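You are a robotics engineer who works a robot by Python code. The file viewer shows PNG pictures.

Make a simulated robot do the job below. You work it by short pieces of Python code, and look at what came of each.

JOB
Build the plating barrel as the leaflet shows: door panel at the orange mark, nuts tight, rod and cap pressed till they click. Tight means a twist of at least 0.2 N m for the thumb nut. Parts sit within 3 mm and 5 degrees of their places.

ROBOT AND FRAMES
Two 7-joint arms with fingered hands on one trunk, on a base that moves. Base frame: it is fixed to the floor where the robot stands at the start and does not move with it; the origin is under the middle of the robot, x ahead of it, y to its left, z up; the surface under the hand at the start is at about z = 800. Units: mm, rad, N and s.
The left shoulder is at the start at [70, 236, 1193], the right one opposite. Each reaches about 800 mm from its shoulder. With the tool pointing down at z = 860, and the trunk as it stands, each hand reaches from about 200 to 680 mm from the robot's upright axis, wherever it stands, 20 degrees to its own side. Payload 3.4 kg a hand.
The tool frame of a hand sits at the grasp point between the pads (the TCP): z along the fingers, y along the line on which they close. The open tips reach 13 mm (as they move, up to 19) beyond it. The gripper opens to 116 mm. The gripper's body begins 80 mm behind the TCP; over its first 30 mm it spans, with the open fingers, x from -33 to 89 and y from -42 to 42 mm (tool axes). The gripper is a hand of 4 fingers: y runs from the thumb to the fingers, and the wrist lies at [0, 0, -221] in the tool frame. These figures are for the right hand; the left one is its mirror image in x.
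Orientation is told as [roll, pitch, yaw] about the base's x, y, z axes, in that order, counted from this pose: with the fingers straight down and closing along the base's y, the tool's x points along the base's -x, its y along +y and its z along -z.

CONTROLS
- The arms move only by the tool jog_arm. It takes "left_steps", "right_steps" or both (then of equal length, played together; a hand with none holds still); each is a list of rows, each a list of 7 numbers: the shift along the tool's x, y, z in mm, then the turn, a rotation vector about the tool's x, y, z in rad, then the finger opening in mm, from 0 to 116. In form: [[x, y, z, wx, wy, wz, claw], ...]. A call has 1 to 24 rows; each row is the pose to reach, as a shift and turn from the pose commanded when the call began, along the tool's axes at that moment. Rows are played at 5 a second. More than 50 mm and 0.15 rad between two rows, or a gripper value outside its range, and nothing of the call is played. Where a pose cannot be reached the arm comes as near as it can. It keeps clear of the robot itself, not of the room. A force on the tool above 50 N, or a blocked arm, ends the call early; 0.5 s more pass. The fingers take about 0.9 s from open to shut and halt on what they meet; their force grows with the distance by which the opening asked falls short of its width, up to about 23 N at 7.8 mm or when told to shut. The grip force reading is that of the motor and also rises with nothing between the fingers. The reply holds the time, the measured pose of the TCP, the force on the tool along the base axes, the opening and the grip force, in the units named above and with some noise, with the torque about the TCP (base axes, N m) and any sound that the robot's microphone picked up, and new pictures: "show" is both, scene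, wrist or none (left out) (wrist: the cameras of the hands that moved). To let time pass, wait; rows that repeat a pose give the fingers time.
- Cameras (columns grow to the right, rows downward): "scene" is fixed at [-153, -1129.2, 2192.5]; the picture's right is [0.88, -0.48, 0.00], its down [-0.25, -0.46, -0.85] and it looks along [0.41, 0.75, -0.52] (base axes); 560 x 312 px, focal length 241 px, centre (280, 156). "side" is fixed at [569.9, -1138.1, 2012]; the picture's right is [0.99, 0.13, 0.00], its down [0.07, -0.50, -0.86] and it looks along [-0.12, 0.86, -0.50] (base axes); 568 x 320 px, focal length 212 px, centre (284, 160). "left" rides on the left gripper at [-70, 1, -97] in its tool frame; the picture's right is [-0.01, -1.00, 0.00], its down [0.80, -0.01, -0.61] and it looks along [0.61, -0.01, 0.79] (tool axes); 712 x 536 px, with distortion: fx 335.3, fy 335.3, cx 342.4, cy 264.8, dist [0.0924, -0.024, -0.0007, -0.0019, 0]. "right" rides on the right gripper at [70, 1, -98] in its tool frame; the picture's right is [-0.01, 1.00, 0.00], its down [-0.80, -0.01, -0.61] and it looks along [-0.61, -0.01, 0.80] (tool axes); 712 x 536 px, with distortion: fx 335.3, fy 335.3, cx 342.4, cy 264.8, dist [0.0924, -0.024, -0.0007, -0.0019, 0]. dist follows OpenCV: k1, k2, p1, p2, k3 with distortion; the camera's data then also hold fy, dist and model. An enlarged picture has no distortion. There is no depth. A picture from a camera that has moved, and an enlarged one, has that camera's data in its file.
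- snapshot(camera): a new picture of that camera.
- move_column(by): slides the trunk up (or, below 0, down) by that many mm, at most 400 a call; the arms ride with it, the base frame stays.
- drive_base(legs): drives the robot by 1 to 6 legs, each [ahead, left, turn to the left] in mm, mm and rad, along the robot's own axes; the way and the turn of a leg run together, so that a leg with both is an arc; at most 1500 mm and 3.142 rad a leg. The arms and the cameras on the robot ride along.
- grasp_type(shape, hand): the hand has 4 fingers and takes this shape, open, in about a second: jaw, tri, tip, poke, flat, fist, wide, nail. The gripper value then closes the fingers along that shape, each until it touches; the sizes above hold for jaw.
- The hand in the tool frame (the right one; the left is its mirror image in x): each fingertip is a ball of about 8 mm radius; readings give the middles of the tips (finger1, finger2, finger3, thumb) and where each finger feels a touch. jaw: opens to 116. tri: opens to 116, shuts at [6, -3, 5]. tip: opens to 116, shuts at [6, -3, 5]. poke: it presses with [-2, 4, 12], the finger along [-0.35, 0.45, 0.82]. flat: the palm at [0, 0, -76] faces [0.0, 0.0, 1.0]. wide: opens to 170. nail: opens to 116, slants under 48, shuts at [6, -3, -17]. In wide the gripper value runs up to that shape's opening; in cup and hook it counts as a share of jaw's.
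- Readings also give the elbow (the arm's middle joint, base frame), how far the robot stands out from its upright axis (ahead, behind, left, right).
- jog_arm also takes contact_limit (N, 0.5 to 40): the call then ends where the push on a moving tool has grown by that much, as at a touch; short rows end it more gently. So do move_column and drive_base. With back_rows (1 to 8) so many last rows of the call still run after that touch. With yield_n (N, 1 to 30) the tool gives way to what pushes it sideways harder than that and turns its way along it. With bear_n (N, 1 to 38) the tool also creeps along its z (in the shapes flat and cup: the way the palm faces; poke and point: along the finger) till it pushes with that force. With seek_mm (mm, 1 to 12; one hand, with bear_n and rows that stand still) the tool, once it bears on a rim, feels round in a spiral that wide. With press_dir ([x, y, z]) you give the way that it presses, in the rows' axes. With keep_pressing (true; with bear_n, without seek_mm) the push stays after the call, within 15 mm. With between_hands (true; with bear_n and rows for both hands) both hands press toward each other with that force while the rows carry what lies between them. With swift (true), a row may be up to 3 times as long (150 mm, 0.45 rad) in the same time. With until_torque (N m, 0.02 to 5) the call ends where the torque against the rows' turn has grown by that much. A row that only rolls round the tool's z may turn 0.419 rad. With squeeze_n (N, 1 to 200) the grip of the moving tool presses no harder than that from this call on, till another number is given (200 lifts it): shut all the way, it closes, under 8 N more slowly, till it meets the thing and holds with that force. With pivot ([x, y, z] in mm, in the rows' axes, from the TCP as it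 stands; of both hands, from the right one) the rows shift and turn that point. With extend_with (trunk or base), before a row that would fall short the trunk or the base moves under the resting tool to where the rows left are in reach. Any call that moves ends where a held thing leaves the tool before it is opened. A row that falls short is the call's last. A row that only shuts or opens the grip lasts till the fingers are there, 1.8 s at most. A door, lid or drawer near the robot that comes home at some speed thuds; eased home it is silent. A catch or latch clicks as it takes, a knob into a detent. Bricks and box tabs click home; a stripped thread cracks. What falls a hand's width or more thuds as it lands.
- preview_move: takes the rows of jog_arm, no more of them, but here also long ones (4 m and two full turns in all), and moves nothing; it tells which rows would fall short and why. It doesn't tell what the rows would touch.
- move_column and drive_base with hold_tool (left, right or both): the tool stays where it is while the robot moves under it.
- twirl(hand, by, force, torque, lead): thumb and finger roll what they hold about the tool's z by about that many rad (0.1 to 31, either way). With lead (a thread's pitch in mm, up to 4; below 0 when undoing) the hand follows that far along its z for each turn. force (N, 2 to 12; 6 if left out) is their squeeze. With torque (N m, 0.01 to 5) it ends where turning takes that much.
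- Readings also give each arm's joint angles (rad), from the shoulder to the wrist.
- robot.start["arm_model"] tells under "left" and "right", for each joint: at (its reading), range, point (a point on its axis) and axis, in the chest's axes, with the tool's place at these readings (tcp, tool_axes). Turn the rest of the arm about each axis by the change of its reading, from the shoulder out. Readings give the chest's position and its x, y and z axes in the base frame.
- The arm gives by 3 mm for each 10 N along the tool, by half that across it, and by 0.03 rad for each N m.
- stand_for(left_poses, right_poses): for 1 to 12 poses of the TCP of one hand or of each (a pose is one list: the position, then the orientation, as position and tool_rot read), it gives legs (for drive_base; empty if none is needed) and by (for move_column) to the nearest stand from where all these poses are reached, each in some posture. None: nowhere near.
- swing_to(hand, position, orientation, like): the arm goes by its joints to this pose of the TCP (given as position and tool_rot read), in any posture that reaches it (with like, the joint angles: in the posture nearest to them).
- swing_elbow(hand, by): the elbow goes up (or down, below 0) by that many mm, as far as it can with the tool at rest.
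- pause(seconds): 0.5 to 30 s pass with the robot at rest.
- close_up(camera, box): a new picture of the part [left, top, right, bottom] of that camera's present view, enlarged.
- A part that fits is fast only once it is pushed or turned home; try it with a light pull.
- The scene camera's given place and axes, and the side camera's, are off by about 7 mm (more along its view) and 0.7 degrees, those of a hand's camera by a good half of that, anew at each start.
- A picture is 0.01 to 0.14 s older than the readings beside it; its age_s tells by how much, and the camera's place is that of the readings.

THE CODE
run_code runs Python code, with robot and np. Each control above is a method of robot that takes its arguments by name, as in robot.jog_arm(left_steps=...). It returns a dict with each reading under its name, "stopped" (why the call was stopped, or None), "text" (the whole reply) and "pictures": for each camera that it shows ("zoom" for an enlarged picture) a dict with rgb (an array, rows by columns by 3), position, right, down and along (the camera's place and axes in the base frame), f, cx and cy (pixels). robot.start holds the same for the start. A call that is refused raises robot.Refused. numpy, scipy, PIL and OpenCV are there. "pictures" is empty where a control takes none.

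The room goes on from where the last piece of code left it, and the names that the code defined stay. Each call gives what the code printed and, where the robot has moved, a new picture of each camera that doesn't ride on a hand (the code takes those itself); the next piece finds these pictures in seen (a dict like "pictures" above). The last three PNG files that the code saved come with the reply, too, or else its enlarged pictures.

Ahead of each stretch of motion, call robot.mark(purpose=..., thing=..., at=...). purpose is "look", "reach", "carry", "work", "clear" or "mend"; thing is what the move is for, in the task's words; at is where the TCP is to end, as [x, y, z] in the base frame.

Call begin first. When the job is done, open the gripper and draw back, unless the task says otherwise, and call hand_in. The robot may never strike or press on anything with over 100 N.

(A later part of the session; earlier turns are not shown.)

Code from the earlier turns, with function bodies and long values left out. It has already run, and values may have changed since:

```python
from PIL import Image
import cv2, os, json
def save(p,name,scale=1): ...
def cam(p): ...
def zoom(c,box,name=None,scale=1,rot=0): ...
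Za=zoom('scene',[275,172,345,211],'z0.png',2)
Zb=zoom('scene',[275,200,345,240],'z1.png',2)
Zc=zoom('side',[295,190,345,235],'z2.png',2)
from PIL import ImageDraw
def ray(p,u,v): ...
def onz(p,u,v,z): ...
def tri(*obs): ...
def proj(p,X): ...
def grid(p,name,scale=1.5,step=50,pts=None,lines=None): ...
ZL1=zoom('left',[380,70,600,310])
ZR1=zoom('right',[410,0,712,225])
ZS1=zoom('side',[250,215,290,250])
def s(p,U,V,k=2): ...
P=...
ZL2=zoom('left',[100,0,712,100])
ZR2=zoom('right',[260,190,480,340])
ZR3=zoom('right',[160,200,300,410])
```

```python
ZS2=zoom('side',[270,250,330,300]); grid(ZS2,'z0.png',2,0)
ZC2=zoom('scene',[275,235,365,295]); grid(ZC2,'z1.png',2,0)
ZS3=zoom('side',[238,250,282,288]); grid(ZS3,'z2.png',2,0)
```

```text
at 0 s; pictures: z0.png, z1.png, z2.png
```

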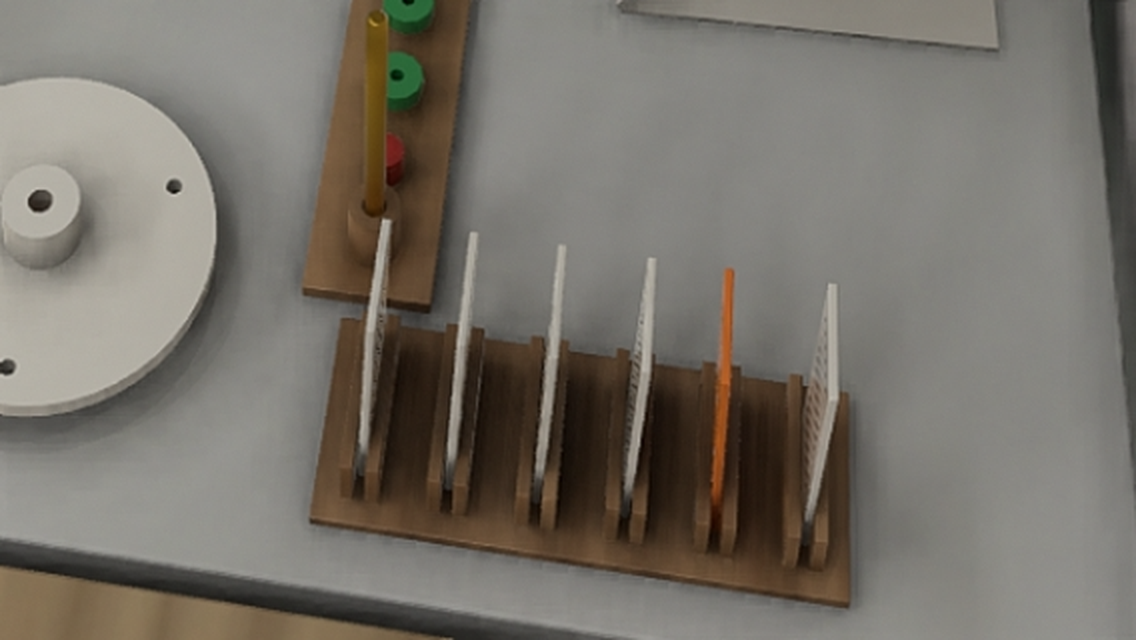

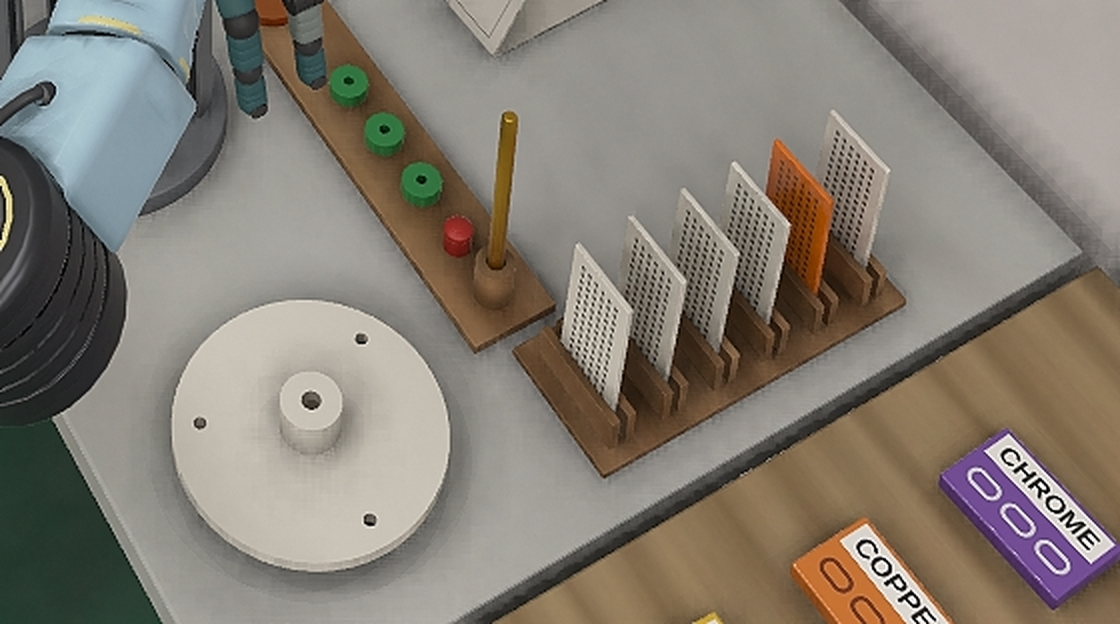

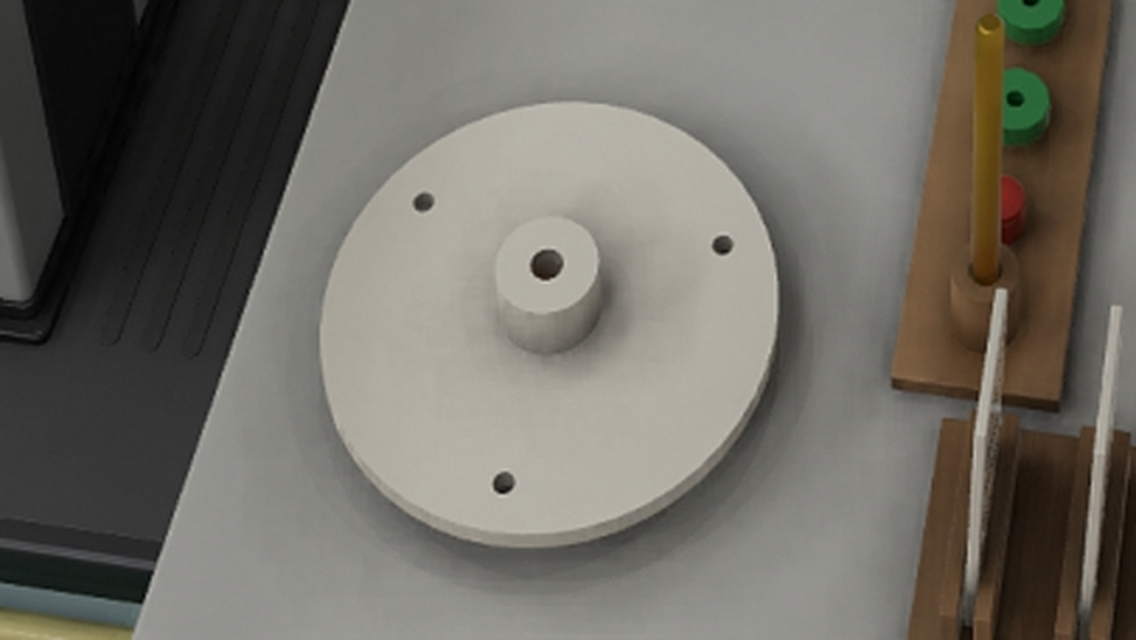

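```python
ZR4=zoom('right',[120,0,340,190]); grid(ZR4,'z0.png',2,0)
ZL4=zoom('left',[150,60,350,250]); grid(ZL4,'z1.png',2,0)
ZC4=zoom('scene',[244,200,290,235]); grid(ZC4,'z2.png',2,0)
```

```text
at 0 s; pictures: z0.png, z1.png, z2.png
```

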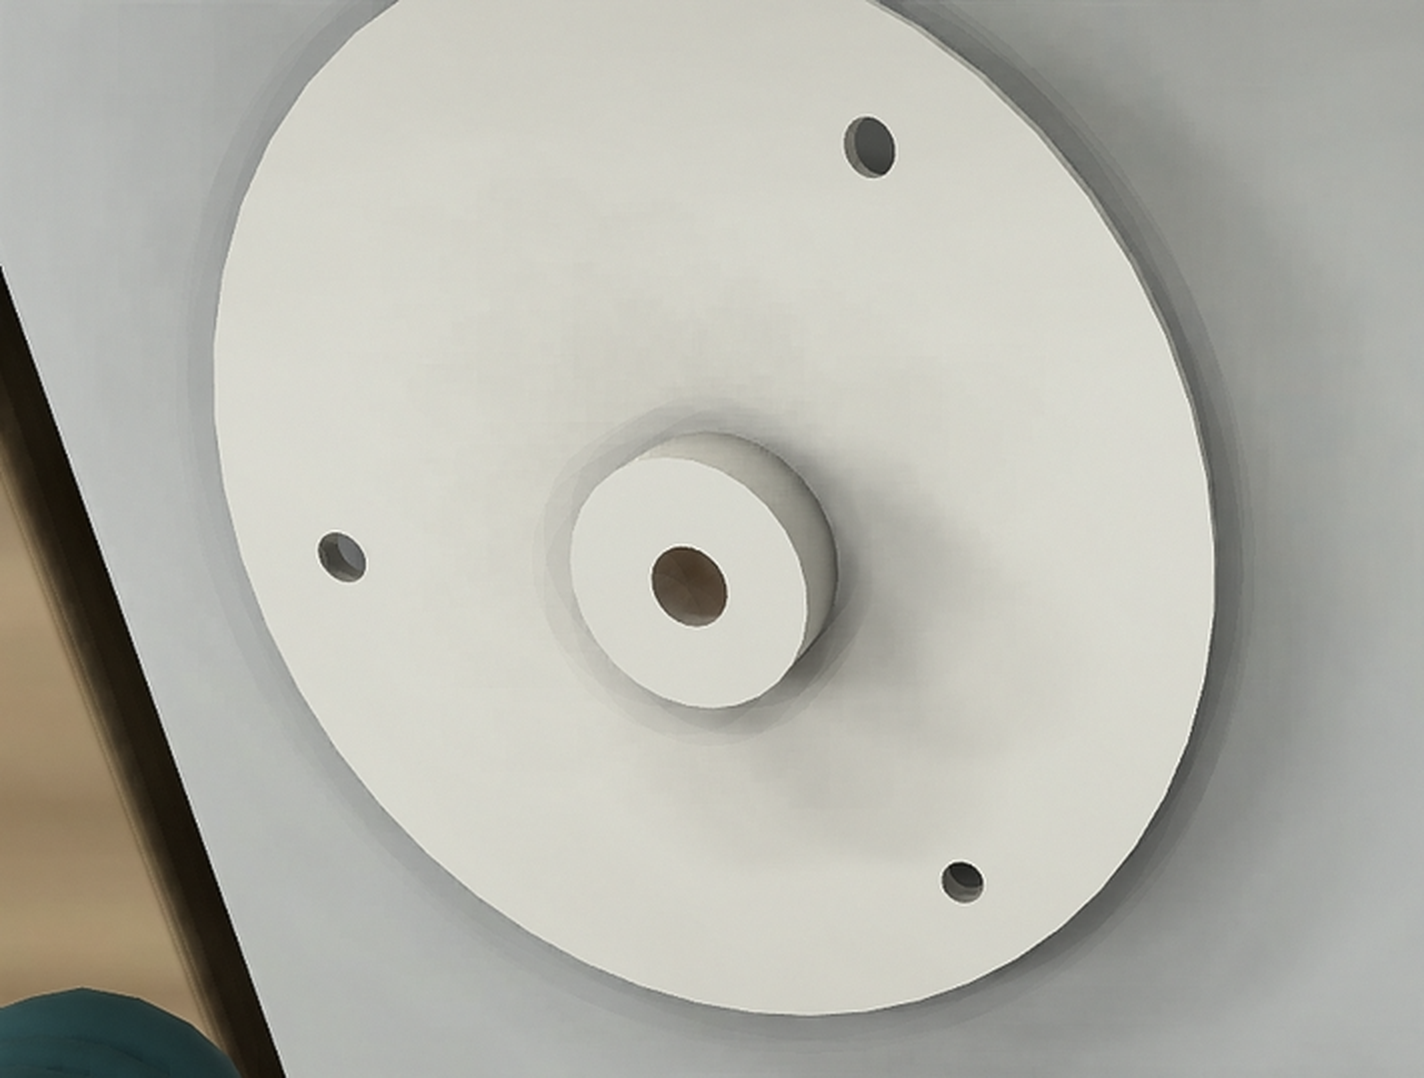

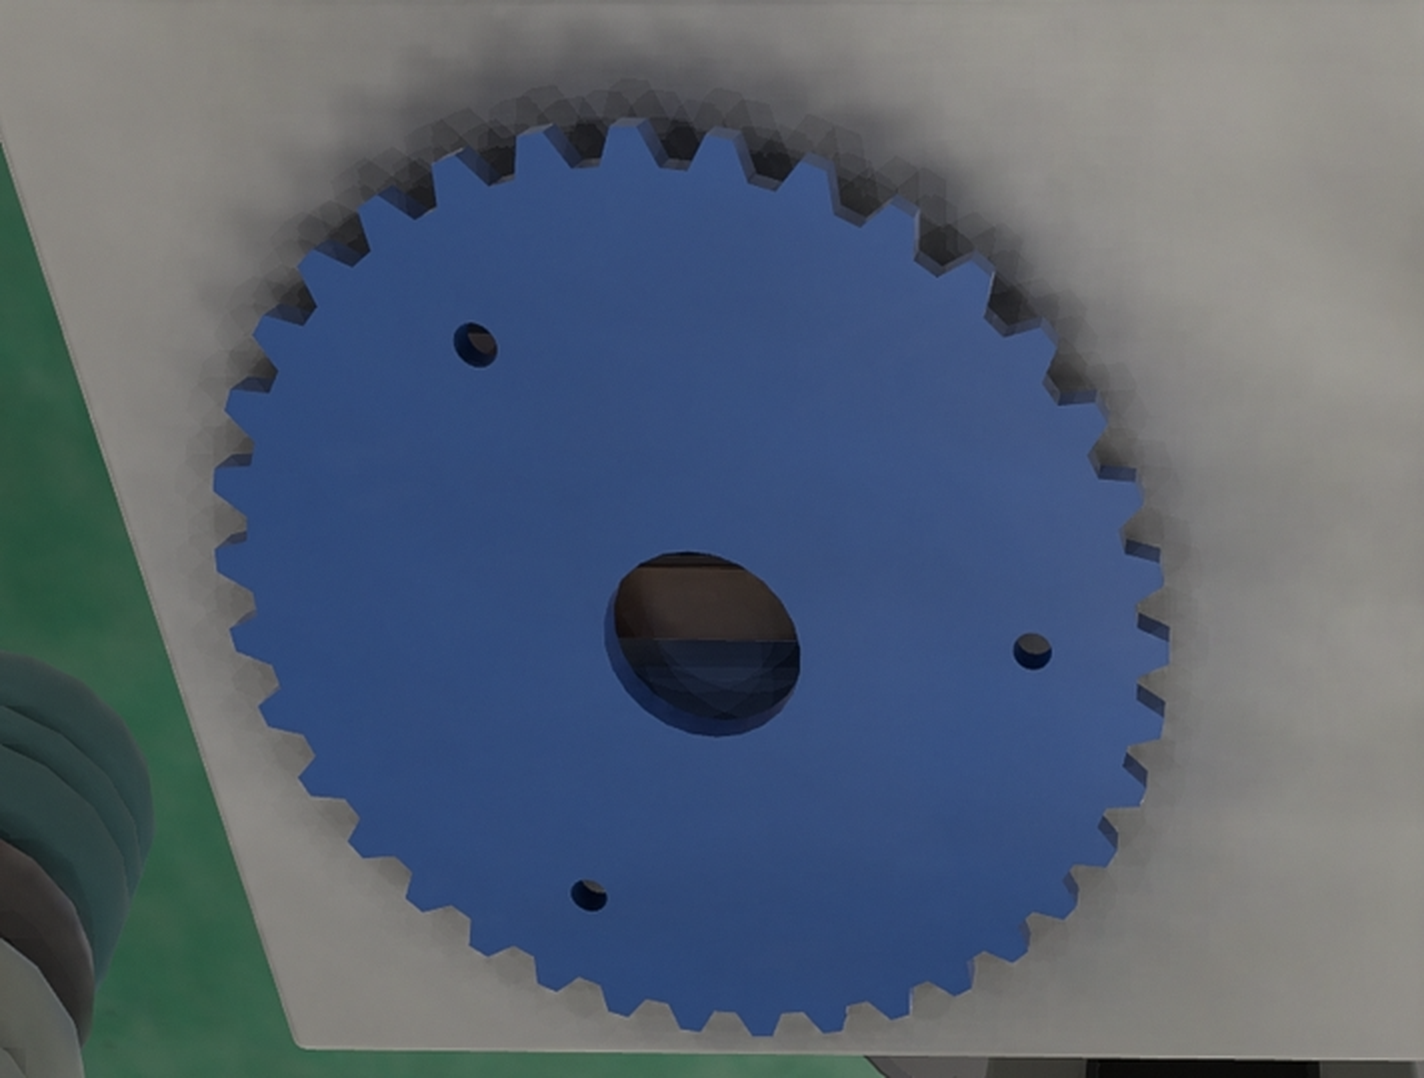

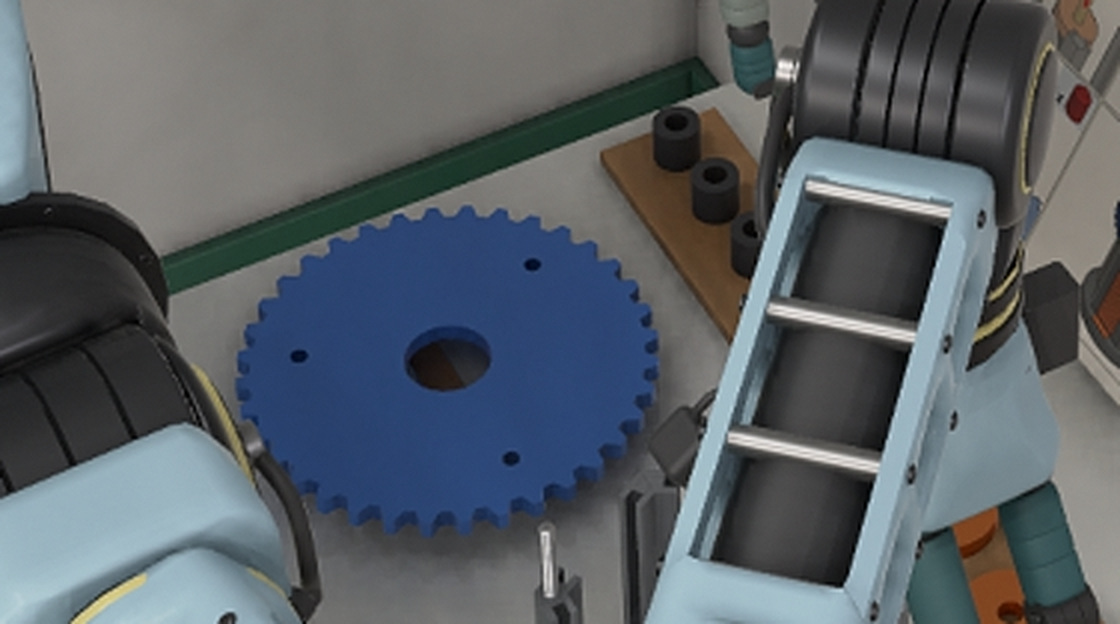

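```python
for i in range(5):
    r=robot.snapshot(camera='left'); p=r['pictures']['left']
    print([k for k in r.keys()] if i==0 else '', r.get('left_position'), r.get('left_tool_rot'), p['position'], p['along'], p['right'])
print(r['text'])
print(json.dumps(robot.start['arm_model']))
ZS4=zoom('side',[258,195,305,228]); grid(ZS4,'z0.png',2,0)
```

```text
['stopped', 'text', 'taken', 'pictures'] None None [ 480.    -3.  1195.6] [-0.61 -0.01 -0.8 ] [ 0.01 -1.   -0.  ]
 None None [ 480.    -3.  1195.6] [-0.61 -0.01 -0.8 ] [ 0.01 -1.   -0.  ]
 None None [ 480.    -3.  1195.6] [-0.61 -0.01 -0.8 ] [ 0.01 -1.   -0.  ]
 None None [ 480.    -3.  1195.6] [-0.61 -0.01 -0.8 ] [ 0.01 -1.   -0.  ]
 None None [ 480.    -3.  1195.6] [-0.61 -0.01 -0.8 ] [ 0.01 -1.   -0.  ]
taken
{"left": {"at": [1.66784, 0.25395, -1.28526, 1.65126, -1.44967, 1.87012, -0.14224], "range": [[-1.15192, 2.96706], [-0.40143, 2.56563], [-2.56563, 2.56563], [0.03491, 2.51327], [-2.86234, 2.86234], [-2.00713, 2.00713], [-3.00197, 3.00197]], "point": [[67.3, 170.7, 0.0], [67.3, 237.6, -0.1], [146.4, 258.3, 7.8], [336.8, 279.8, 34.9], [377.8, 193.0, 67.1], [405.5, -2.1, 128.3], [405.8, -2.2, 73.3]], "axis": [[0.0, -1.0, 0.0013], [-0.0992, 0.0013, 0.9951], [-0.9631, -0.2514, -0.0957], [0.1656, -0.2738, -0.9474], [-0.134, 0.9455, -0.2967], [0.9899, 0.1417, 0.0045], [-0.0047, 0.0012, 1.0]], "slides": [false, false, false, false, false, false, false], "tcp": [406.5, -2.4, -93.1], "tool_axes": [[-1.0, 0.0002, -0.0047], [0.0002, 1.0, -0.0012], [0.0047, -0.0012, -1.0]]}, "right": {"at": [0.04363, 1.69437, 0.37525, 2.30541, -1.19189, 1.78879, 2.36771], "range": [[-1.15192, 2.96706], [-0.40143, 2.56563], [-2.56563, 2.56563], [0.03491, 2.51327], [-2.86234, 2.86234], [-2.00713, 2.00713], [-3.00197, 3.00197]], "point": [[67.3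, -167.6, 0.5], [67.3, -234.5, 0.5], [66.9, -316.0, 10.8], [92.0, -504.6, 46.2], [175.5, -456.9, 77.8], [316.1, -312.7, 122.7], [316.3, -312.8, 67.7]], "axis": [[0.0, -1.0, 0.0013], [-0.9989, -0.0001, -0.0458], [-0.0056, -0.9922, 0.1244], [-0.4084, 0.1159, 0.9054], [0.6811, 0.699, 0.2178], [-0.7156, 0.6985, -0.0036], [0.0036, -0.0015, -1.0]], "slides": [false, false, false, false, false, false, false], "tcp": [316.9, -313.0, -98.7], "tool_axes": [[-1.0, -0.0006, -0.0036], [-0.0006, 1.0, -0.0015], [0.0036, -0.0015, -1.0]]}}
at 0 s; pictures: z0.png
```

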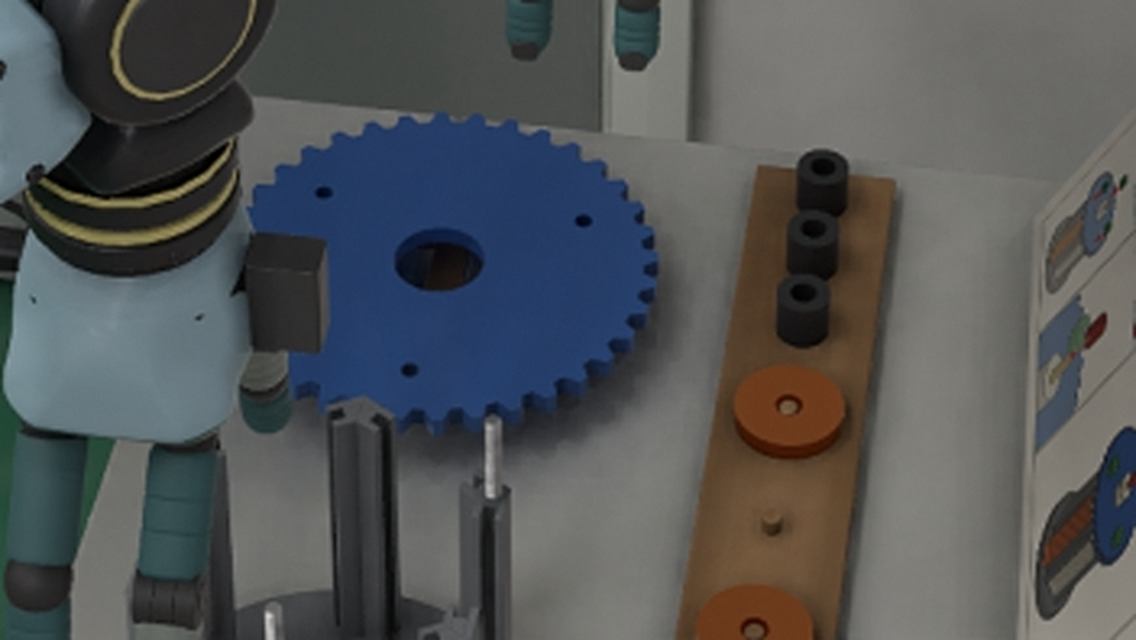

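```python
from scipy.optimize import least_squares
from scipy.spatial.transform import Rotation as Rot
OBS=[]  # (name, camname, pic, u, v, sigma_px)
def ob(name,cn,p,U,V,k=2,sig=1.0): OBS.append((name,cn,{a:b for a,b in p.items() if a!='rgb'},(U+.5)/k-.5,(V+.5)/k-.5,sig))
def many(cn,p,d,k=2,sig=1.0):
    for n,(U,V) in d.items(): ob(n,cn,p,U,V,k,sig)
many('left',ZL1,dict(hub=(649,471),sN=(613,985),sF=(797,449),or1=(630,658),or2=(618,701),pNRo=(860,901),pNRi=(848,863),pLo=(441,645),pFRo=(1107,351),pFRi=(1047,410)))
many('right',ZR1,dict(hub=(517,488),sN=(1392,215),sR=(426,694),or1=(482,93),or2=(503,3),pNRo=(679,139),pNRi=(692,238),pLo=(1217,629),pFRo=(417,981),pFRi=(472,926),d1=(412,1065)))
many('side',ZS1,dict(hub=(551,313),sF=(707,30),sR=(499,206),n1=(903,537),d1=(923,346),d2=(953,228),d3=(985,17),peg=(969,124)))
many('right',ZR4,dict(eh=(689,586),ea=(870,147),eb=(963,882),ec=(342,556)))
many('side',ZS3,dict(eh=(547,264),ea=(424,202),eb=(722,245),ec=(503,483),rod=(989,24),n3=(1016,99)))
many('scene',ZC2,dict(eh=(311,400),ea=(200,423),eb=(361,339),ec=(370,520),rod=(510,117),n1=(349,81),n2=(384,129),n3=(421,180),cap=(458,227),
  p1a=(579,244),p2a=(631,217),p3a=(684,190),p4a=(735,164),p5a=(778,141),p6a=(833,111),p1b=(631,308),p2b=(683,281),p3b=(736,253),p4b=(787,225),p5b=(830,201),p6b=(887,171)))
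many('side',ZS2,dict(p1a=(387,221),p2a=(473,234),p3a=(562,246),p4a=(652,259),p5a=(730,270),p6a=(832,286),p6b=(833,400),rod=(377,17),n3=(396,75)))
many('right',ZR3,dict(p1a=(662,464),p2a=(701,596),p2b=(482,598),p3a=(734,714),p3b=(520,714),p4a=(767,819),p4b=(562,819),p5a=(789,901),p5b=(595,901),p6a=(818,998),p6b=(634,998),rod=(870,621)))
many('right',ZR2,dict(n1=(1020,324),n2=(796,325),n3=(573,327),cap=(359,336)))
many('left',ZL2,dict(n1=(1171,42),n2=(1291,45),n3=(1409,48),d1=(906,50),d2=(743,33),d3=(421,26),ea=(1312,555),peg=(582,28),sp1=(268,19),sp2=(158,18),sp3=(48,17)))
many('left',ZL4,dict(g1=(475,345),g2=(1032,651),g3=(589,895)))
many('scene',ZC4,dict(g1=(533,265),g2=(511,459),g3=(299,356),sp3=(677,123),sp2=(715,175),sN=(546,526)))
many('side',ZS4,dict(g1=(584,220),g2=(409,370),g3=(324,192),sp3=(823,168),sp2=(812,228),sp1=(803,292),d3=(789,405),sF=(493,421),sN=(273,607)))
CAMS=['left','right','side','scene']
PRI={'left':(4,0.007),'right':(4,0.007),'side':(8,0.012),'scene':(8,0.012)}
OFF={c:np.zeros(6) for c in CAMS}
def corr(p,cn,off=None):
    o=OFF[cn] if off is None else off
    Rm=np.array([p['right'],p['down'],p['along']],float).T
    U_,_,Vt=np.linalg.svd(Rm); Rm=U_@Vt
    R2=Rm@Rot.from_rotvec(o[3:]).as_matrix()
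    q=dict(p); q['position']=np.array(p['position'])+Rm@o[:3]; q['right'],q['down'],q['along']=R2.T
    return q
PT={}
def ba(verbose=True,extra=None):
    names=sorted({o[0] for o in OBS if sum(1 for q in OBS if q[0]==o[0])>1})
    X0=[PT[n] if n in PT else tri(*[(o[2],o[3],o[4]) for o in OBS if o[0]==n])[0] for n in names]
    idx={n:i for i,n in enumerate(names)}
    ob_=[o for o in OBS if o[0] in idx]
    def f(x):
        offs={c:x[6*i:6*i+6] for i,c in enumerate(CAMS)}; X=x[24:].reshape(-1,3); res=[]; cache={}
        for n,cn,p,u,v,sg in ob_:
            key=(cn,tuple(p['position']),p['f'],p['cx'])
            if key not in cache: cache[key]=corr(p,cn,offs[cn])
            res+=list((proj(cache[key],X[idx[n]])[0]-[u,v])/sg)
        for c in CAMS: res+=list(offs[c][:3]/PRI[c][0])+list(offs[c][3:]/PRI[c][1])
        if extra: res+=extra({n:X[i] for n,i in idx.items()},offs)
        return np.array(res)
    x0=np.concatenate([OFF[c] for c in CAMS]+X0)
    sol=least_squares(f,x0,x_scale=np.concatenate([[1,1,1,.002,.002,.002]*4,np.ones(3*len(names))]),loss='soft_l1',f_scale=2)
    for i,c in enumerate(CAMS): OFF[c]=sol.x[6*i:6*i+6]
    for n in names: PT[n]=sol.x[24+3*idx[n]:27+3*idx[n]]
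    r=f(sol.x)[:2*len(ob_)].reshape(-1,2)
    if verbose:
        for c in CAMS: print(c,OFF[c][:3],np.degrees(OFF[c][3:]))
        print('rms',np.sqrt((r**2).mean()),'bad',[(o[0],o[1],np.round(e,1).tolist()) for o,e in zip(ob_,r) if np.abs(e).max()>2])
    return names
for n in ba(): print(n,PT[n])
```

```text
left [2.03 1.79 2.52] [0.16 0.43 0.06]
right [2.51 3.68 2.37] [0.56 0.11 0.32]
side [-1.03 -0.57 -6.67] [-0.07 -0.24 -0.7 ]
scene [-6.18  0.36  1.42] [ 0.32 -0.41  0.37]
rms 8.090302835080584 bad [('sN', 'side', [-44.0, -113.3])]
cap [ 474.38 -347.13  831.91]
d1 [ 471.56 -129.44  821.91]
d2 [476.   -69.34 822.28]
d3 [476.6   45.69 822.99]
ea [ 270.54 -382.16  833.37]
eb [ 380.   -382.71  833.72]
ec [ 324.68 -477.4   833.2 ]
eh [ 325.03 -414.12  857.62]
g1 [382.61 124.17 836.04]
g2 [327.22  30.14 834.84]
g3 [273.14 124.9  835.39]
hub [ 331.72 -151.03  841.98]
n1 [ 475.44 -220.7   829.15]
n2 [ 475.1  -263.62  829.13]
n3 [ 474.91 -306.34  828.91]
or1 [ 269.73 -167.03  822.43]
or2 [ 256.7  -166.92  822.81]
p1a [ 487.62 -440.36  919.84]
p2a [ 525.12 -440.48  919.87]
p2b [ 524.99 -487.83  919.82]
p3a [ 563.04 -440.87  920.09]
p3b [ 561.5  -489.29  920.7 ]
p4a [ 601.39 -440.76  919.64]
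p4b [ 599.08 -489.42  920.83]
p5a [ 633.99 -441.19  919.88]
p5b [ 631.42 -489.43  921.03]
p6a [ 676.95 -441.33  919.76]
p6b [ 676.23 -490.25  919.8 ]
pFRi [ 380.53 -181.    931.64]
pFRo [ 390.83 -187.47  931.21]
pLo [333.42 -82.11 932.23]
pNRi [ 281.78 -178.25  931.68]
pNRo [ 270.92 -183.91  931.89]
peg [476.45 -11.68 819.61]
rod [ 474.3  -385.21  977.71]
sF [ 387.26 -120.93  967.54]
sN [ 277.29 -117.97  967.05]
sR [ 329.52 -214.52  967.94]
sp1 [477.48  95.82 836.47]
sp2 [477.19 133.29 836.54]
sp3 [477.32 170.42 836.62]
at 0 s; pictures: none, as the robot has not moved
```

```python
OBS[:]=[(('sR',)+o[1:] if (o[0]=='sN' and o[1]=='side') else o) for o in OBS]
ba()
def oz(p,cn,U,V,z,k=2): return onz(corr(p,cn),(U+.5)/k-.5,(V+.5)/k-.5,z)
def circ(P):
    P=np.array(P)[:,:2];A=np.c_[2*P,np.ones(len(P))];x=np.linalg.lstsq(A,(P**2).sum(1),rcond=None)[0];r=np.sqrt(x[2]+x[0]**2+x[1]**2)
    return np.round([x[0],x[1],2*r],2), np.round(np.std(np.linalg.norm(P-x[:2],axis=1)),2)
def cz(p,cn,pts,z,k=2): return circ([oz(p,cn,U,V,z,k) for U,V in pts])
for n in ['hub','or1','sN','sF','sR','pLo','pNRo','pFRo','g1','g2','g3','eh','ea','rod','cap','n1','d1','d2','d3','sp1']: print(n,PT[n])
zg=np.mean([PT[n][2] for n in ['g1','g2','g3']])
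print('gear tip',cz(ZL4,'left',[(627,125),(763,1035),(215,483),(1168,652),(1141,802),(300,778),(1050,345),(360,208)],zg))
print('gear root',cz(ZL4,'left',[(588,168),(680,170),(248,528),(1138,608),(793,1013),(312,742),(1048,380),(420,216)],zg))
print('gear hole',cz(ZL4,'left',[(604,625),(690,552),(801,660),(718,737)],zg), cz(ZL4,'left',[(453,343),(473,323),(497,347),(478,367)],zg))
ze=PT['ea'][2]
print('plate',cz(ZR4,'right',[(214,370),(1214,570),(810,1015),(400,815),(1085,190),(330,60)],ze),'hub',cz(ZR4,'right',[(571,560),(668,457),(806,610),(708,708)],PT['eh'][2]),'hole',cz(ZR4,'right',[(651,580),(683,545),(728,592),(696,627)],PT['eh'][2]),cz(ZR4,'right',[(844,145),(868,116),(896,150),(872,178)],ze))
print('hub',cz(ZR1,'right',[(442,500),(535,408),(594,465),(497,564)],PT['hub'][2]),cz(ZR1,'right',[(490,493),(524,459),(545,480),(511,517)],PT['hub'][2]))
print('nut',cz(ZR2,'right',[(506,322),(573,268),(640,322),(573,384)],PT['n3'][2]),cz(ZR2,'right',[(556,327),(573,312),(590,327),(573,342)],PT['n3'][2]))
print('cap',cz(ZR2,'right',[(313,325),(406,325),(359,373)],PT['cap'][2]-2))
print('rod',cz(ZR3,'right',[(845,612),(896,617),(871,639)],PT['rod'][2]-1))
print('disc',cz(ZL2,'left',[(843,65),(888,122),(968,25),(858,10)],PT['d1'][2]),cz(ZL2,'left',[(891,52),(906,69),(921,48),(907,32)],PT['d1'][2]))
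print('spacer',cz(ZS4,'side',[(777,292),(829,292),(803,274),(803,310)],PT['sp1'][2]),cz(ZS4,'side',[(790,292),(816,292),(803,283),(803,301)],PT['sp1'][2]))
print('post slot',[oz(ZR1,'right',U,V,PT['pLo'][2]) for U,V in [(1217,545),(1195,547),(1194,588),(1157,592),(1155,572),(1134,574),(1135,629),(1217,629)]])
print('post slot2',[oz(ZR1,'right',U,V,PT['pLo'][2]) for U,V in [(791,140),(782,165),(740,166),(728,210),(766,211),(758,237),(1098,146),(1087,171),(1127,172),(1108,216),(1064,216),(1055,243)]])
for z in (800,808): print('table',z,oz(ZL4,'left',298,1045,z),oz(ZL2,'left',1400,621,z),oz(ZL2,'left',0,90,z),oz(ZR2,'right',872,672,z))
```

```text
left [1.65 1.58 2.33] [0.16 0.46 0.09]
right [2.05 3.6  2.14] [0.52 0.15 0.33]
side [-1.43  0.77 -5.49] [-0.05 -0.23 -0.72]
scene [-6.17 -0.61  0.98] [ 0.28 -0.41  0.35]
rms 0.26649710240646124 bad []
hub [ 331.85 -151.07  841.71]
or1 [ 269.76 -167.1   822.23]
sN [ 277.15 -117.97  967.02]
sF [ 387.33 -121.07  967.01]
sR [ 329.94 -214.16  966.71]
pLo [333.48 -81.98 932.09]
pNRo [ 270.88 -184.    931.69]
pFRo [ 390.99 -187.52  931.09]
g1 [382.72 124.51 835.18]
g2 [327.29  30.26 834.21]
g3 [273.16 125.17 834.68]
eh [ 325.19 -414.42  857.51]
ea [ 270.66 -382.44  833.27]
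rod [ 474.52 -385.56  977.7 ]
cap [ 474.63 -347.33  831.86]
n1 [ 475.72 -220.8   829.01]
d1 [ 471.83 -129.44  821.75]
d2 [476.25 -69.38 821.77]
d3 [476.84  45.84 822.23]
sp1 [477.73  96.13 835.56]
gear tip (array([327.76,  93.32, 178.48]), np.float64(0.21))
gear root (array([327.8 ,  92.62, 167.25]), np.float64(0.3))
gear hole (array([327.57,  93.3 ,  37.2 ]), np.float64(0.03)) (array([382.5 , 124.73,   7.46]), np.float64(0.04))
plate (array([ 325.14, -413.99,  158.96]), np.float64(0.44)) hub (array([ 325.3 , -414.41,   35.7 ]), np.float64(0.11)) hole (array([ 325.24, -414.36,   11.69]), np.float64(0.03)) (array([ 270.68, -382.42,    7.59]), np.float64(0.0))
hub (array([ 331.91, -150.96,   28.12]), np.float64(0.08)) (array([ 331.97, -150.92,   10.33]), np.float64(0.04))
nut (array([ 475.22, -306.53,   25.82]), np.float64(0.04)) (array([ 475.22, -306.51,    6.61]), np.float64(0.04))
cap (array([ 475.23, -347.31,   18.1 ]), np.float64(0.0))
rod (array([ 475.32, -385.88,    9.21]), np.float64(0.0))
disc (array([ 472.28, -128.77,   44.39]), np.float64(0.14)) (array([ 471.81, -129.34,   10.91]), np.float64(0.1))
spacer (array([477.28,  96.11,  20.88]), np.float64(0.12)) (array([477.29,  96.07,  10.44]), np.float64(0.06))
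post slot [array([321.43, -88.39, 932.09]), array([321.66, -91.48, 932.09]), array([327.46, -88.58, 932.09]), array([327.95, -93.8 , 932.09]), array([325.09, -95.56, 932.09]), array([325.33, -98.53, 932.09]), array([333.28, -94.37, 932.09]), array([333.47, -81.97, 932.09])]
post slot2 [array([ 271.12, -169.72,  932.09]), array([ 273.81, -169.86,  932.09]), array([ 273.84, -175.26,  932.09]), array([ 278.67, -175.07,  932.09]), array([ 278.85, -170.04,  932.09]), array([ 281.77, -170.01,  932.09]), array([ 272.3 , -129.86,  932.09]), array([ 275.  , -129.96,  932.09]), array([ 275.18, -124.69,  932.09]), array([ 280.03, -124.75,  932.09]), array([ 279.95, -130.56,  932.09]), array([ 283.  , -130.29,  932.09])]
table 800 [211.66 215.22 800.  ] [ 208.32 -493.32  800.  ] [454.49 215.23 800.  ] [ 587.45 -236.65  800.  ]
table 808 [217.04 210.76 808.  ] [ 213.77 -483.41  808.  ] [454.95 210.77 808.  ] [ 580.64 -238.22  808.  ]
at 0 s; pictures: none, as the robot has not moved
```

```python
d=np.radians
RP=[[677,-465,912,0,0,d(90)],[677,-465,1050,0,0,d(90)],[488,-465,912,0,0,d(90)],[277,-150,925,0,0,d(90)],[277,-150,1060,0,0,d(90)],[360,-104,925,0,0,d(150)],[305,-103,925,0,0,d(30)],[305,-103,1060,0,0,d(30)],[332,-151,1120,0,0,d(60)],[325,-414,850,0,0,d(60)],[475,-220,825,0,0,d(60)]]
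r=robot.stand_for(right_poses=RP); print(r)
LP=[[477,170,828,0,0,0],[472,-129,818,0,0,0],[332,-151,920,0,0,0],[332,-151,1020,0,0,0]]
r=robot.stand_for(right_poses=RP,left_poses=LP); print(r)
r=robot.stand_for(left_poses=LP); print(r)
r=robot.stand_for(right_poses=RP[2:]+[[328,-13,835,0,0,0]],left_poses=LP+[[328,200,835,0,0,0]]); print(r)
zoom('scene',[170,215,320,312],'z0.png',2);zoom('side',[180,180,330,320],'z1.png',2)
None
```

```text
{'stopped': None, 'text': 'legs: [[75.0, -225.0, 0.0], [0.0, 0.0, 0.524]]\nby: 100.0', 'legs': [[75.0, -225.0, 0.0], [0.0, 0.0, 0.524]], 'by': 100.0, 'pictures': {}}
{'stopped': None, 'text': 'legs: [[75.0, -225.0, 0.0], [0.0, 0.0, 0.262]]\nby: 100.0', 'legs': [[75.0, -225.0, 0.0], [0.0, 0.0, 0.262]], 'by': 100.0, 'pictures': {}}
{'stopped': None, 'text': 'legs: [[75.0, -75.0, 0.0]]\nby: 0.0', 'legs': [[75.0, -75.0, 0.0]], 'by': 0.0, 'pictures': {}}
{'stopped': None, 'text': 'legs: [[75.0, -150.0, 0.0]]\nby: 100.0', 'legs': [[75.0, -150.0, 0.0]], 'by': 100.0, 'pictures': {}}
at 0 s; pictures: scene, side, z0.png, z1.png
```

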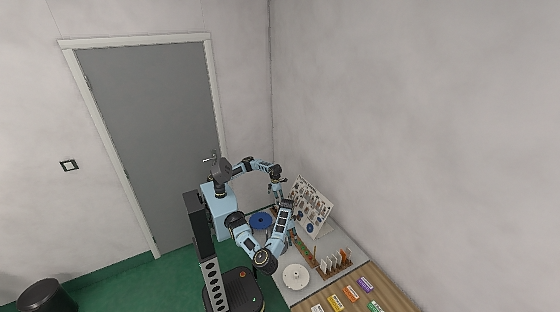

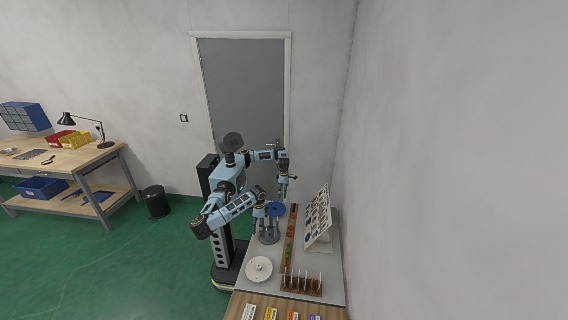

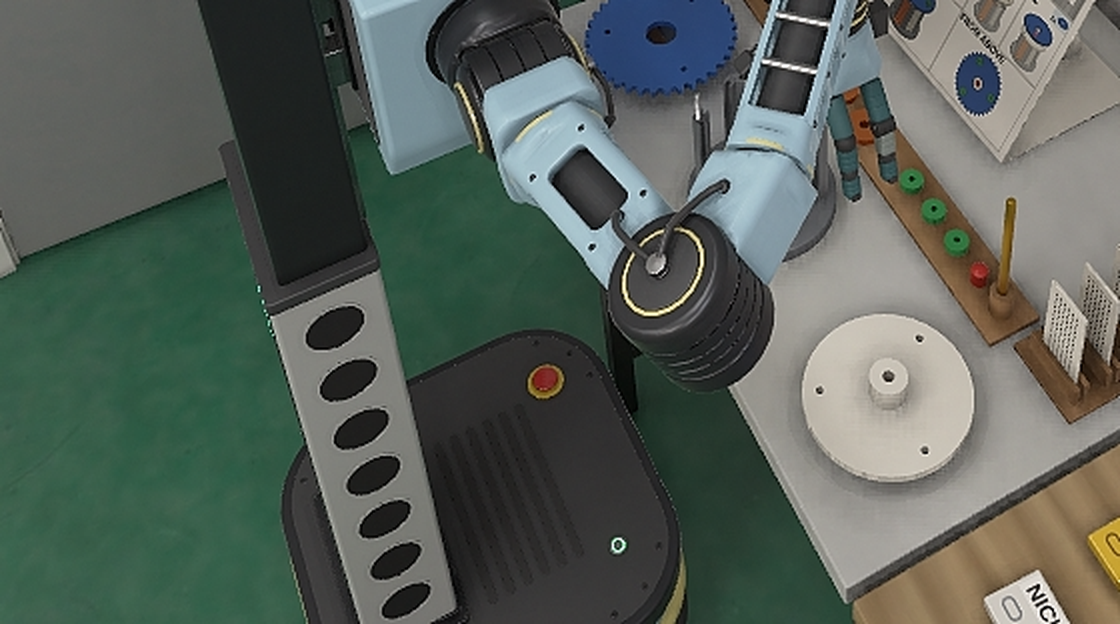

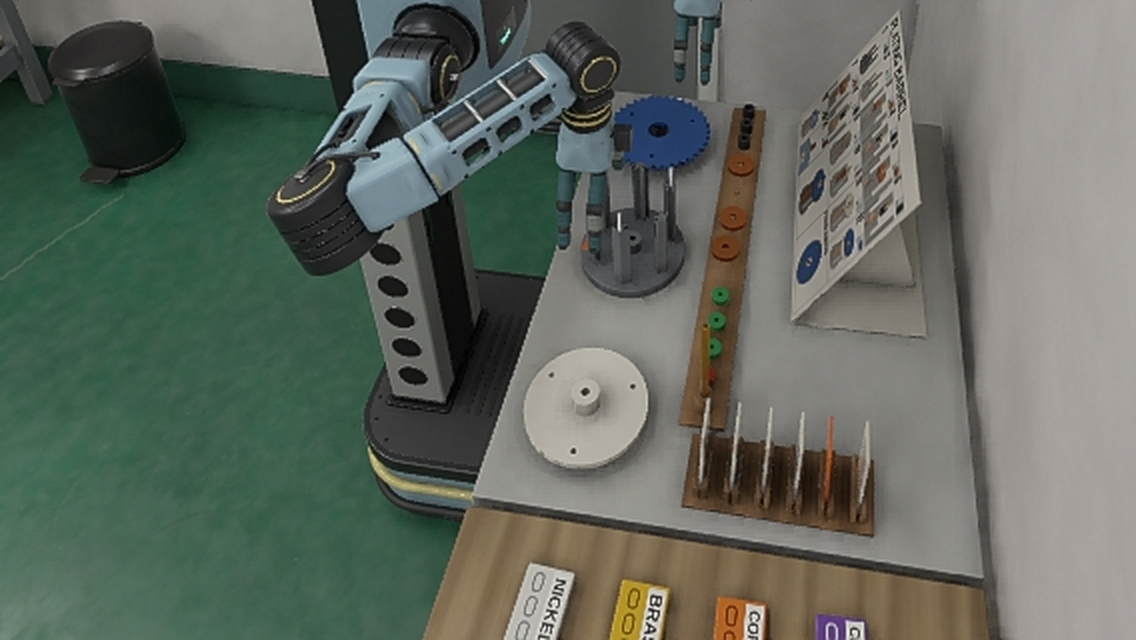

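```python
Zt=zoom('scene',[215,245,295,312]); im=np.clip((Zt['rgb']/255.)**0.55*255,0,255).astype(np.uint8); q=dict(Zt); q['rgb']=im; grid(q,'z0.png',2,0)
Zu=zoom('side',[200,230,270,320]); im=np.clip((Zu['rgb']/255.)**0.55*255,0,255).astype(np.uint8); q=dict(Zu); q['rgb']=im; grid(q,'z1.png',2,0)
Zv=zoom('left',[170,220,560,536]); grid(Zv,'z2.png',1.5,0)
```

```text
at 0 s; pictures: z0.png, z1.png, z2.png
```

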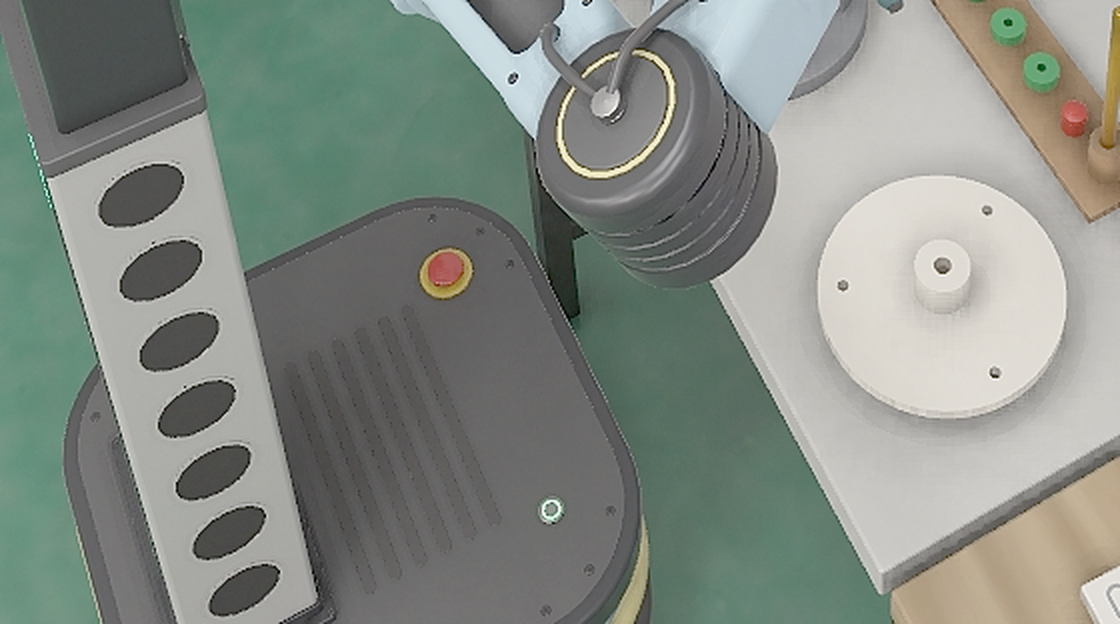

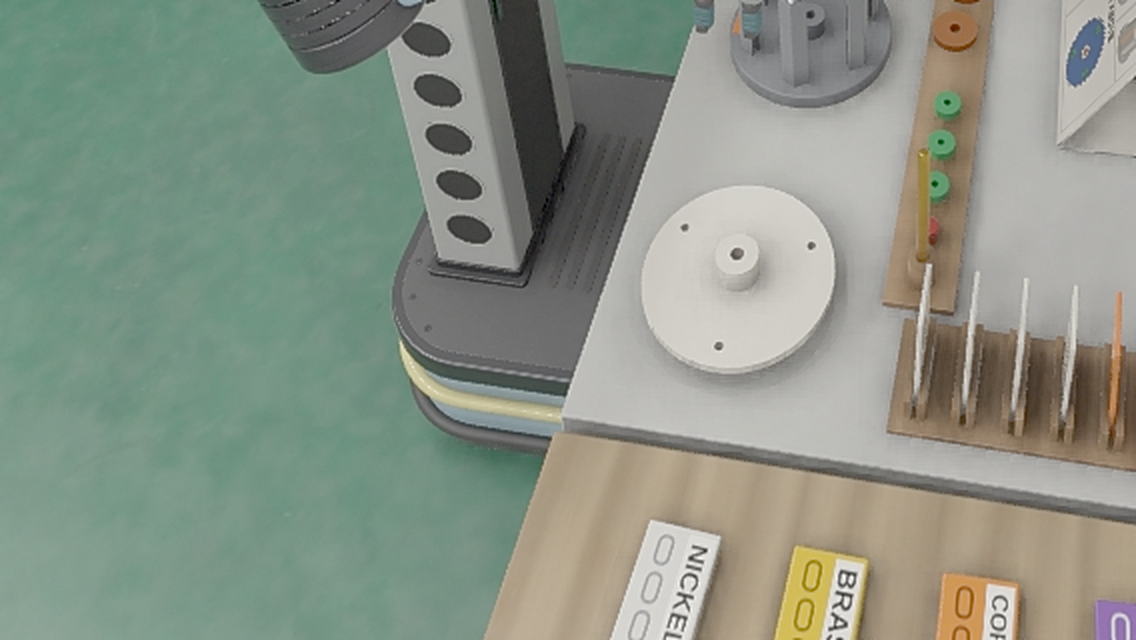

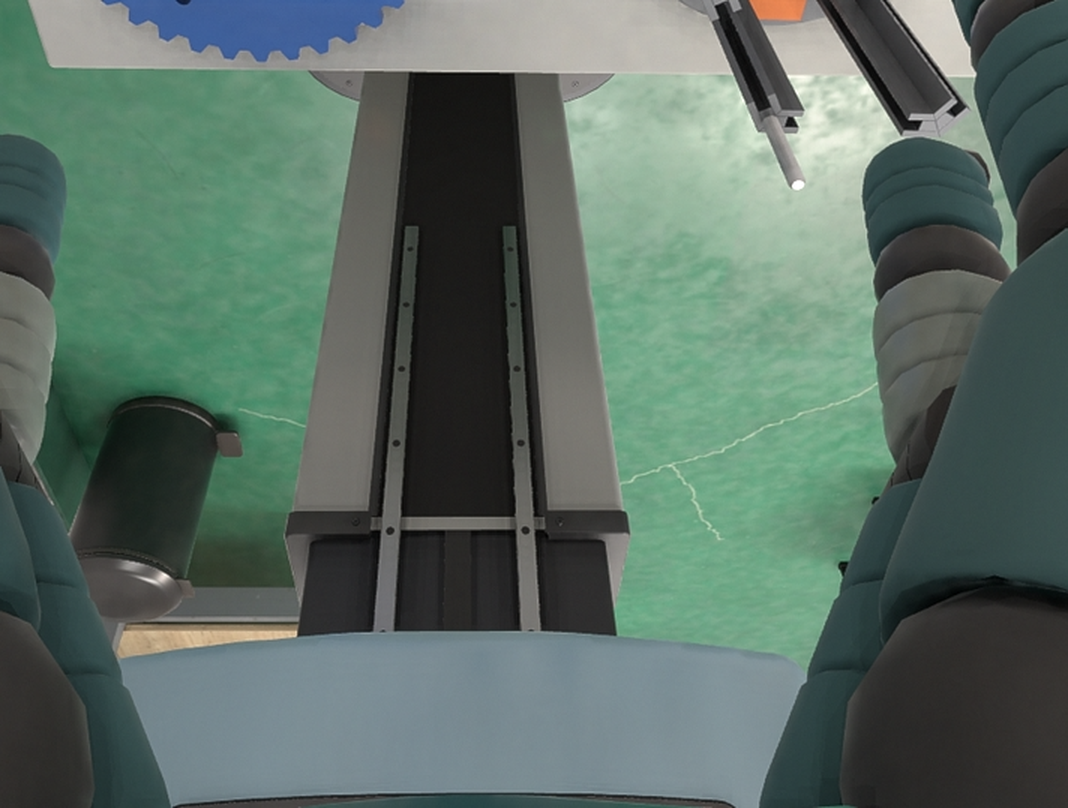

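```python
print('leg foot',oz(Zt,'scene',580,315,0),oz(Zt,'scene',568,319,0))
X,e=tri((corr(Zt,'scene'),882/2,575/2),(corr(Zu,'side'),563/2,416/2)); print('table corner',X,e)
for z in (200,230,260,290):
    print(z,'base',[oz(Zt,'scene',U,V,z)[:2] for U,V in [(250,275),(370,212),(440,198),(500,220),(540,275),(625,440),(640,500),(612,595),(63,460)]],[oz(Zu,'side',U,V,z)[:2] for U,V in [(570,65),(670,76),(560,380),(480,370),(394,300)]])
print('leg edge ray at x=..',[oz(Zt,'scene',530,190,z) for z in (200,300,400)])
print('leaflet',tri((corr(Za,'scene'),382/2,31/2),(corr(Zc,'side'),0,0))[0] if 0 else '')
print('leaflet top right',tri((corr(Za,'scene'),941/2,528/2),(corr(Zc,'side'),738/2,490/2)))
print('leaflet bottom right',tri((corr(ZR2,'right'),872/2,674/2),(corr(Zb,'scene'),612/2,622/2)))
```

```text
leg foot [281.96 176.04   0.  ] [269.46 178.06   0.  ]
table corner [ 212.12 -531.48  799.71] [0.6, 0.6]
200 base [array([-15.77, 245.28]), array([105.89, 252.33]), array([170.89, 233.38]), array([213.32, 183.13]), array([224.87, 112.01]), array([229.42, -68.35]), array([ 218.86, -121.75]), array([ 165.11, -180.63]), array([-212.08,  155.67])] [array([-125.36,  250.3 ]), array([ 23.64, 253.45]), array([  17.14, -188.24]), array([ -81.74, -190.96]), array([-221.83, -123.6 ])]
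230 base [array([-17.91, 224.65]), array([101.92, 231.59]), array([165.94, 212.92]), array([207.73, 163.43]), array([219.1 ,  93.38]), array([223.59, -84.26]), array([ 213.18, -136.86]), array([ 160.25, -194.85]), array([-211.26,  136.39])] [array([-113.87,  227.26]), array([ 32.66, 230.35]), array([  26.27, -204.04]), array([ -70.98, -206.71]), array([-208.75, -140.46])]
260 base [array([-20.05, 204.01]), array([ 97.95, 210.85]), array([160.99, 192.47]), array([202.14, 143.73]), array([213.34,  74.75]), array([ 217.76, -100.18]), array([ 207.51, -151.97]), array([ 155.39, -209.07]), array([-210.45,  117.1 ])] [array([-102.39,  204.21]), array([ 41.69, 207.25]), array([  35.4 , -219.83]), array([ -60.22, -222.46]), array([-195.67, -157.33])]
290 base [array([-22.19, 183.38]), array([ 93.98, 190.11]), array([156.04, 172.01]), array([196.55, 124.03]), array([207.58,  56.13]), array([ 211.92, -116.09]), array([ 201.84, -167.08]), array([ 150.52, -223.29]), array([-209.63,   97.82])] [array([-90.9 , 181.16]), array([ 50.71, 184.15]), array([  44.53, -235.63]), array([ -49.45, -238.21]), array([-182.59, -174.19])]
leg edge ray at x=.. [array([251.28, 198.66, 200.  ]), array([230.74, 132.22, 300.  ]), array([210.21,  65.77, 400.  ])]
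leaflet 
leaflet top right (array([ 729.35, -233.56, 1069.2 ]), [0.25, 0.25])
leaflet bottom right (array([ 577.57, -238.46,  814.61]), [1.55, 1.55])
at 0 s; pictures: none, as the robot has not moved
```

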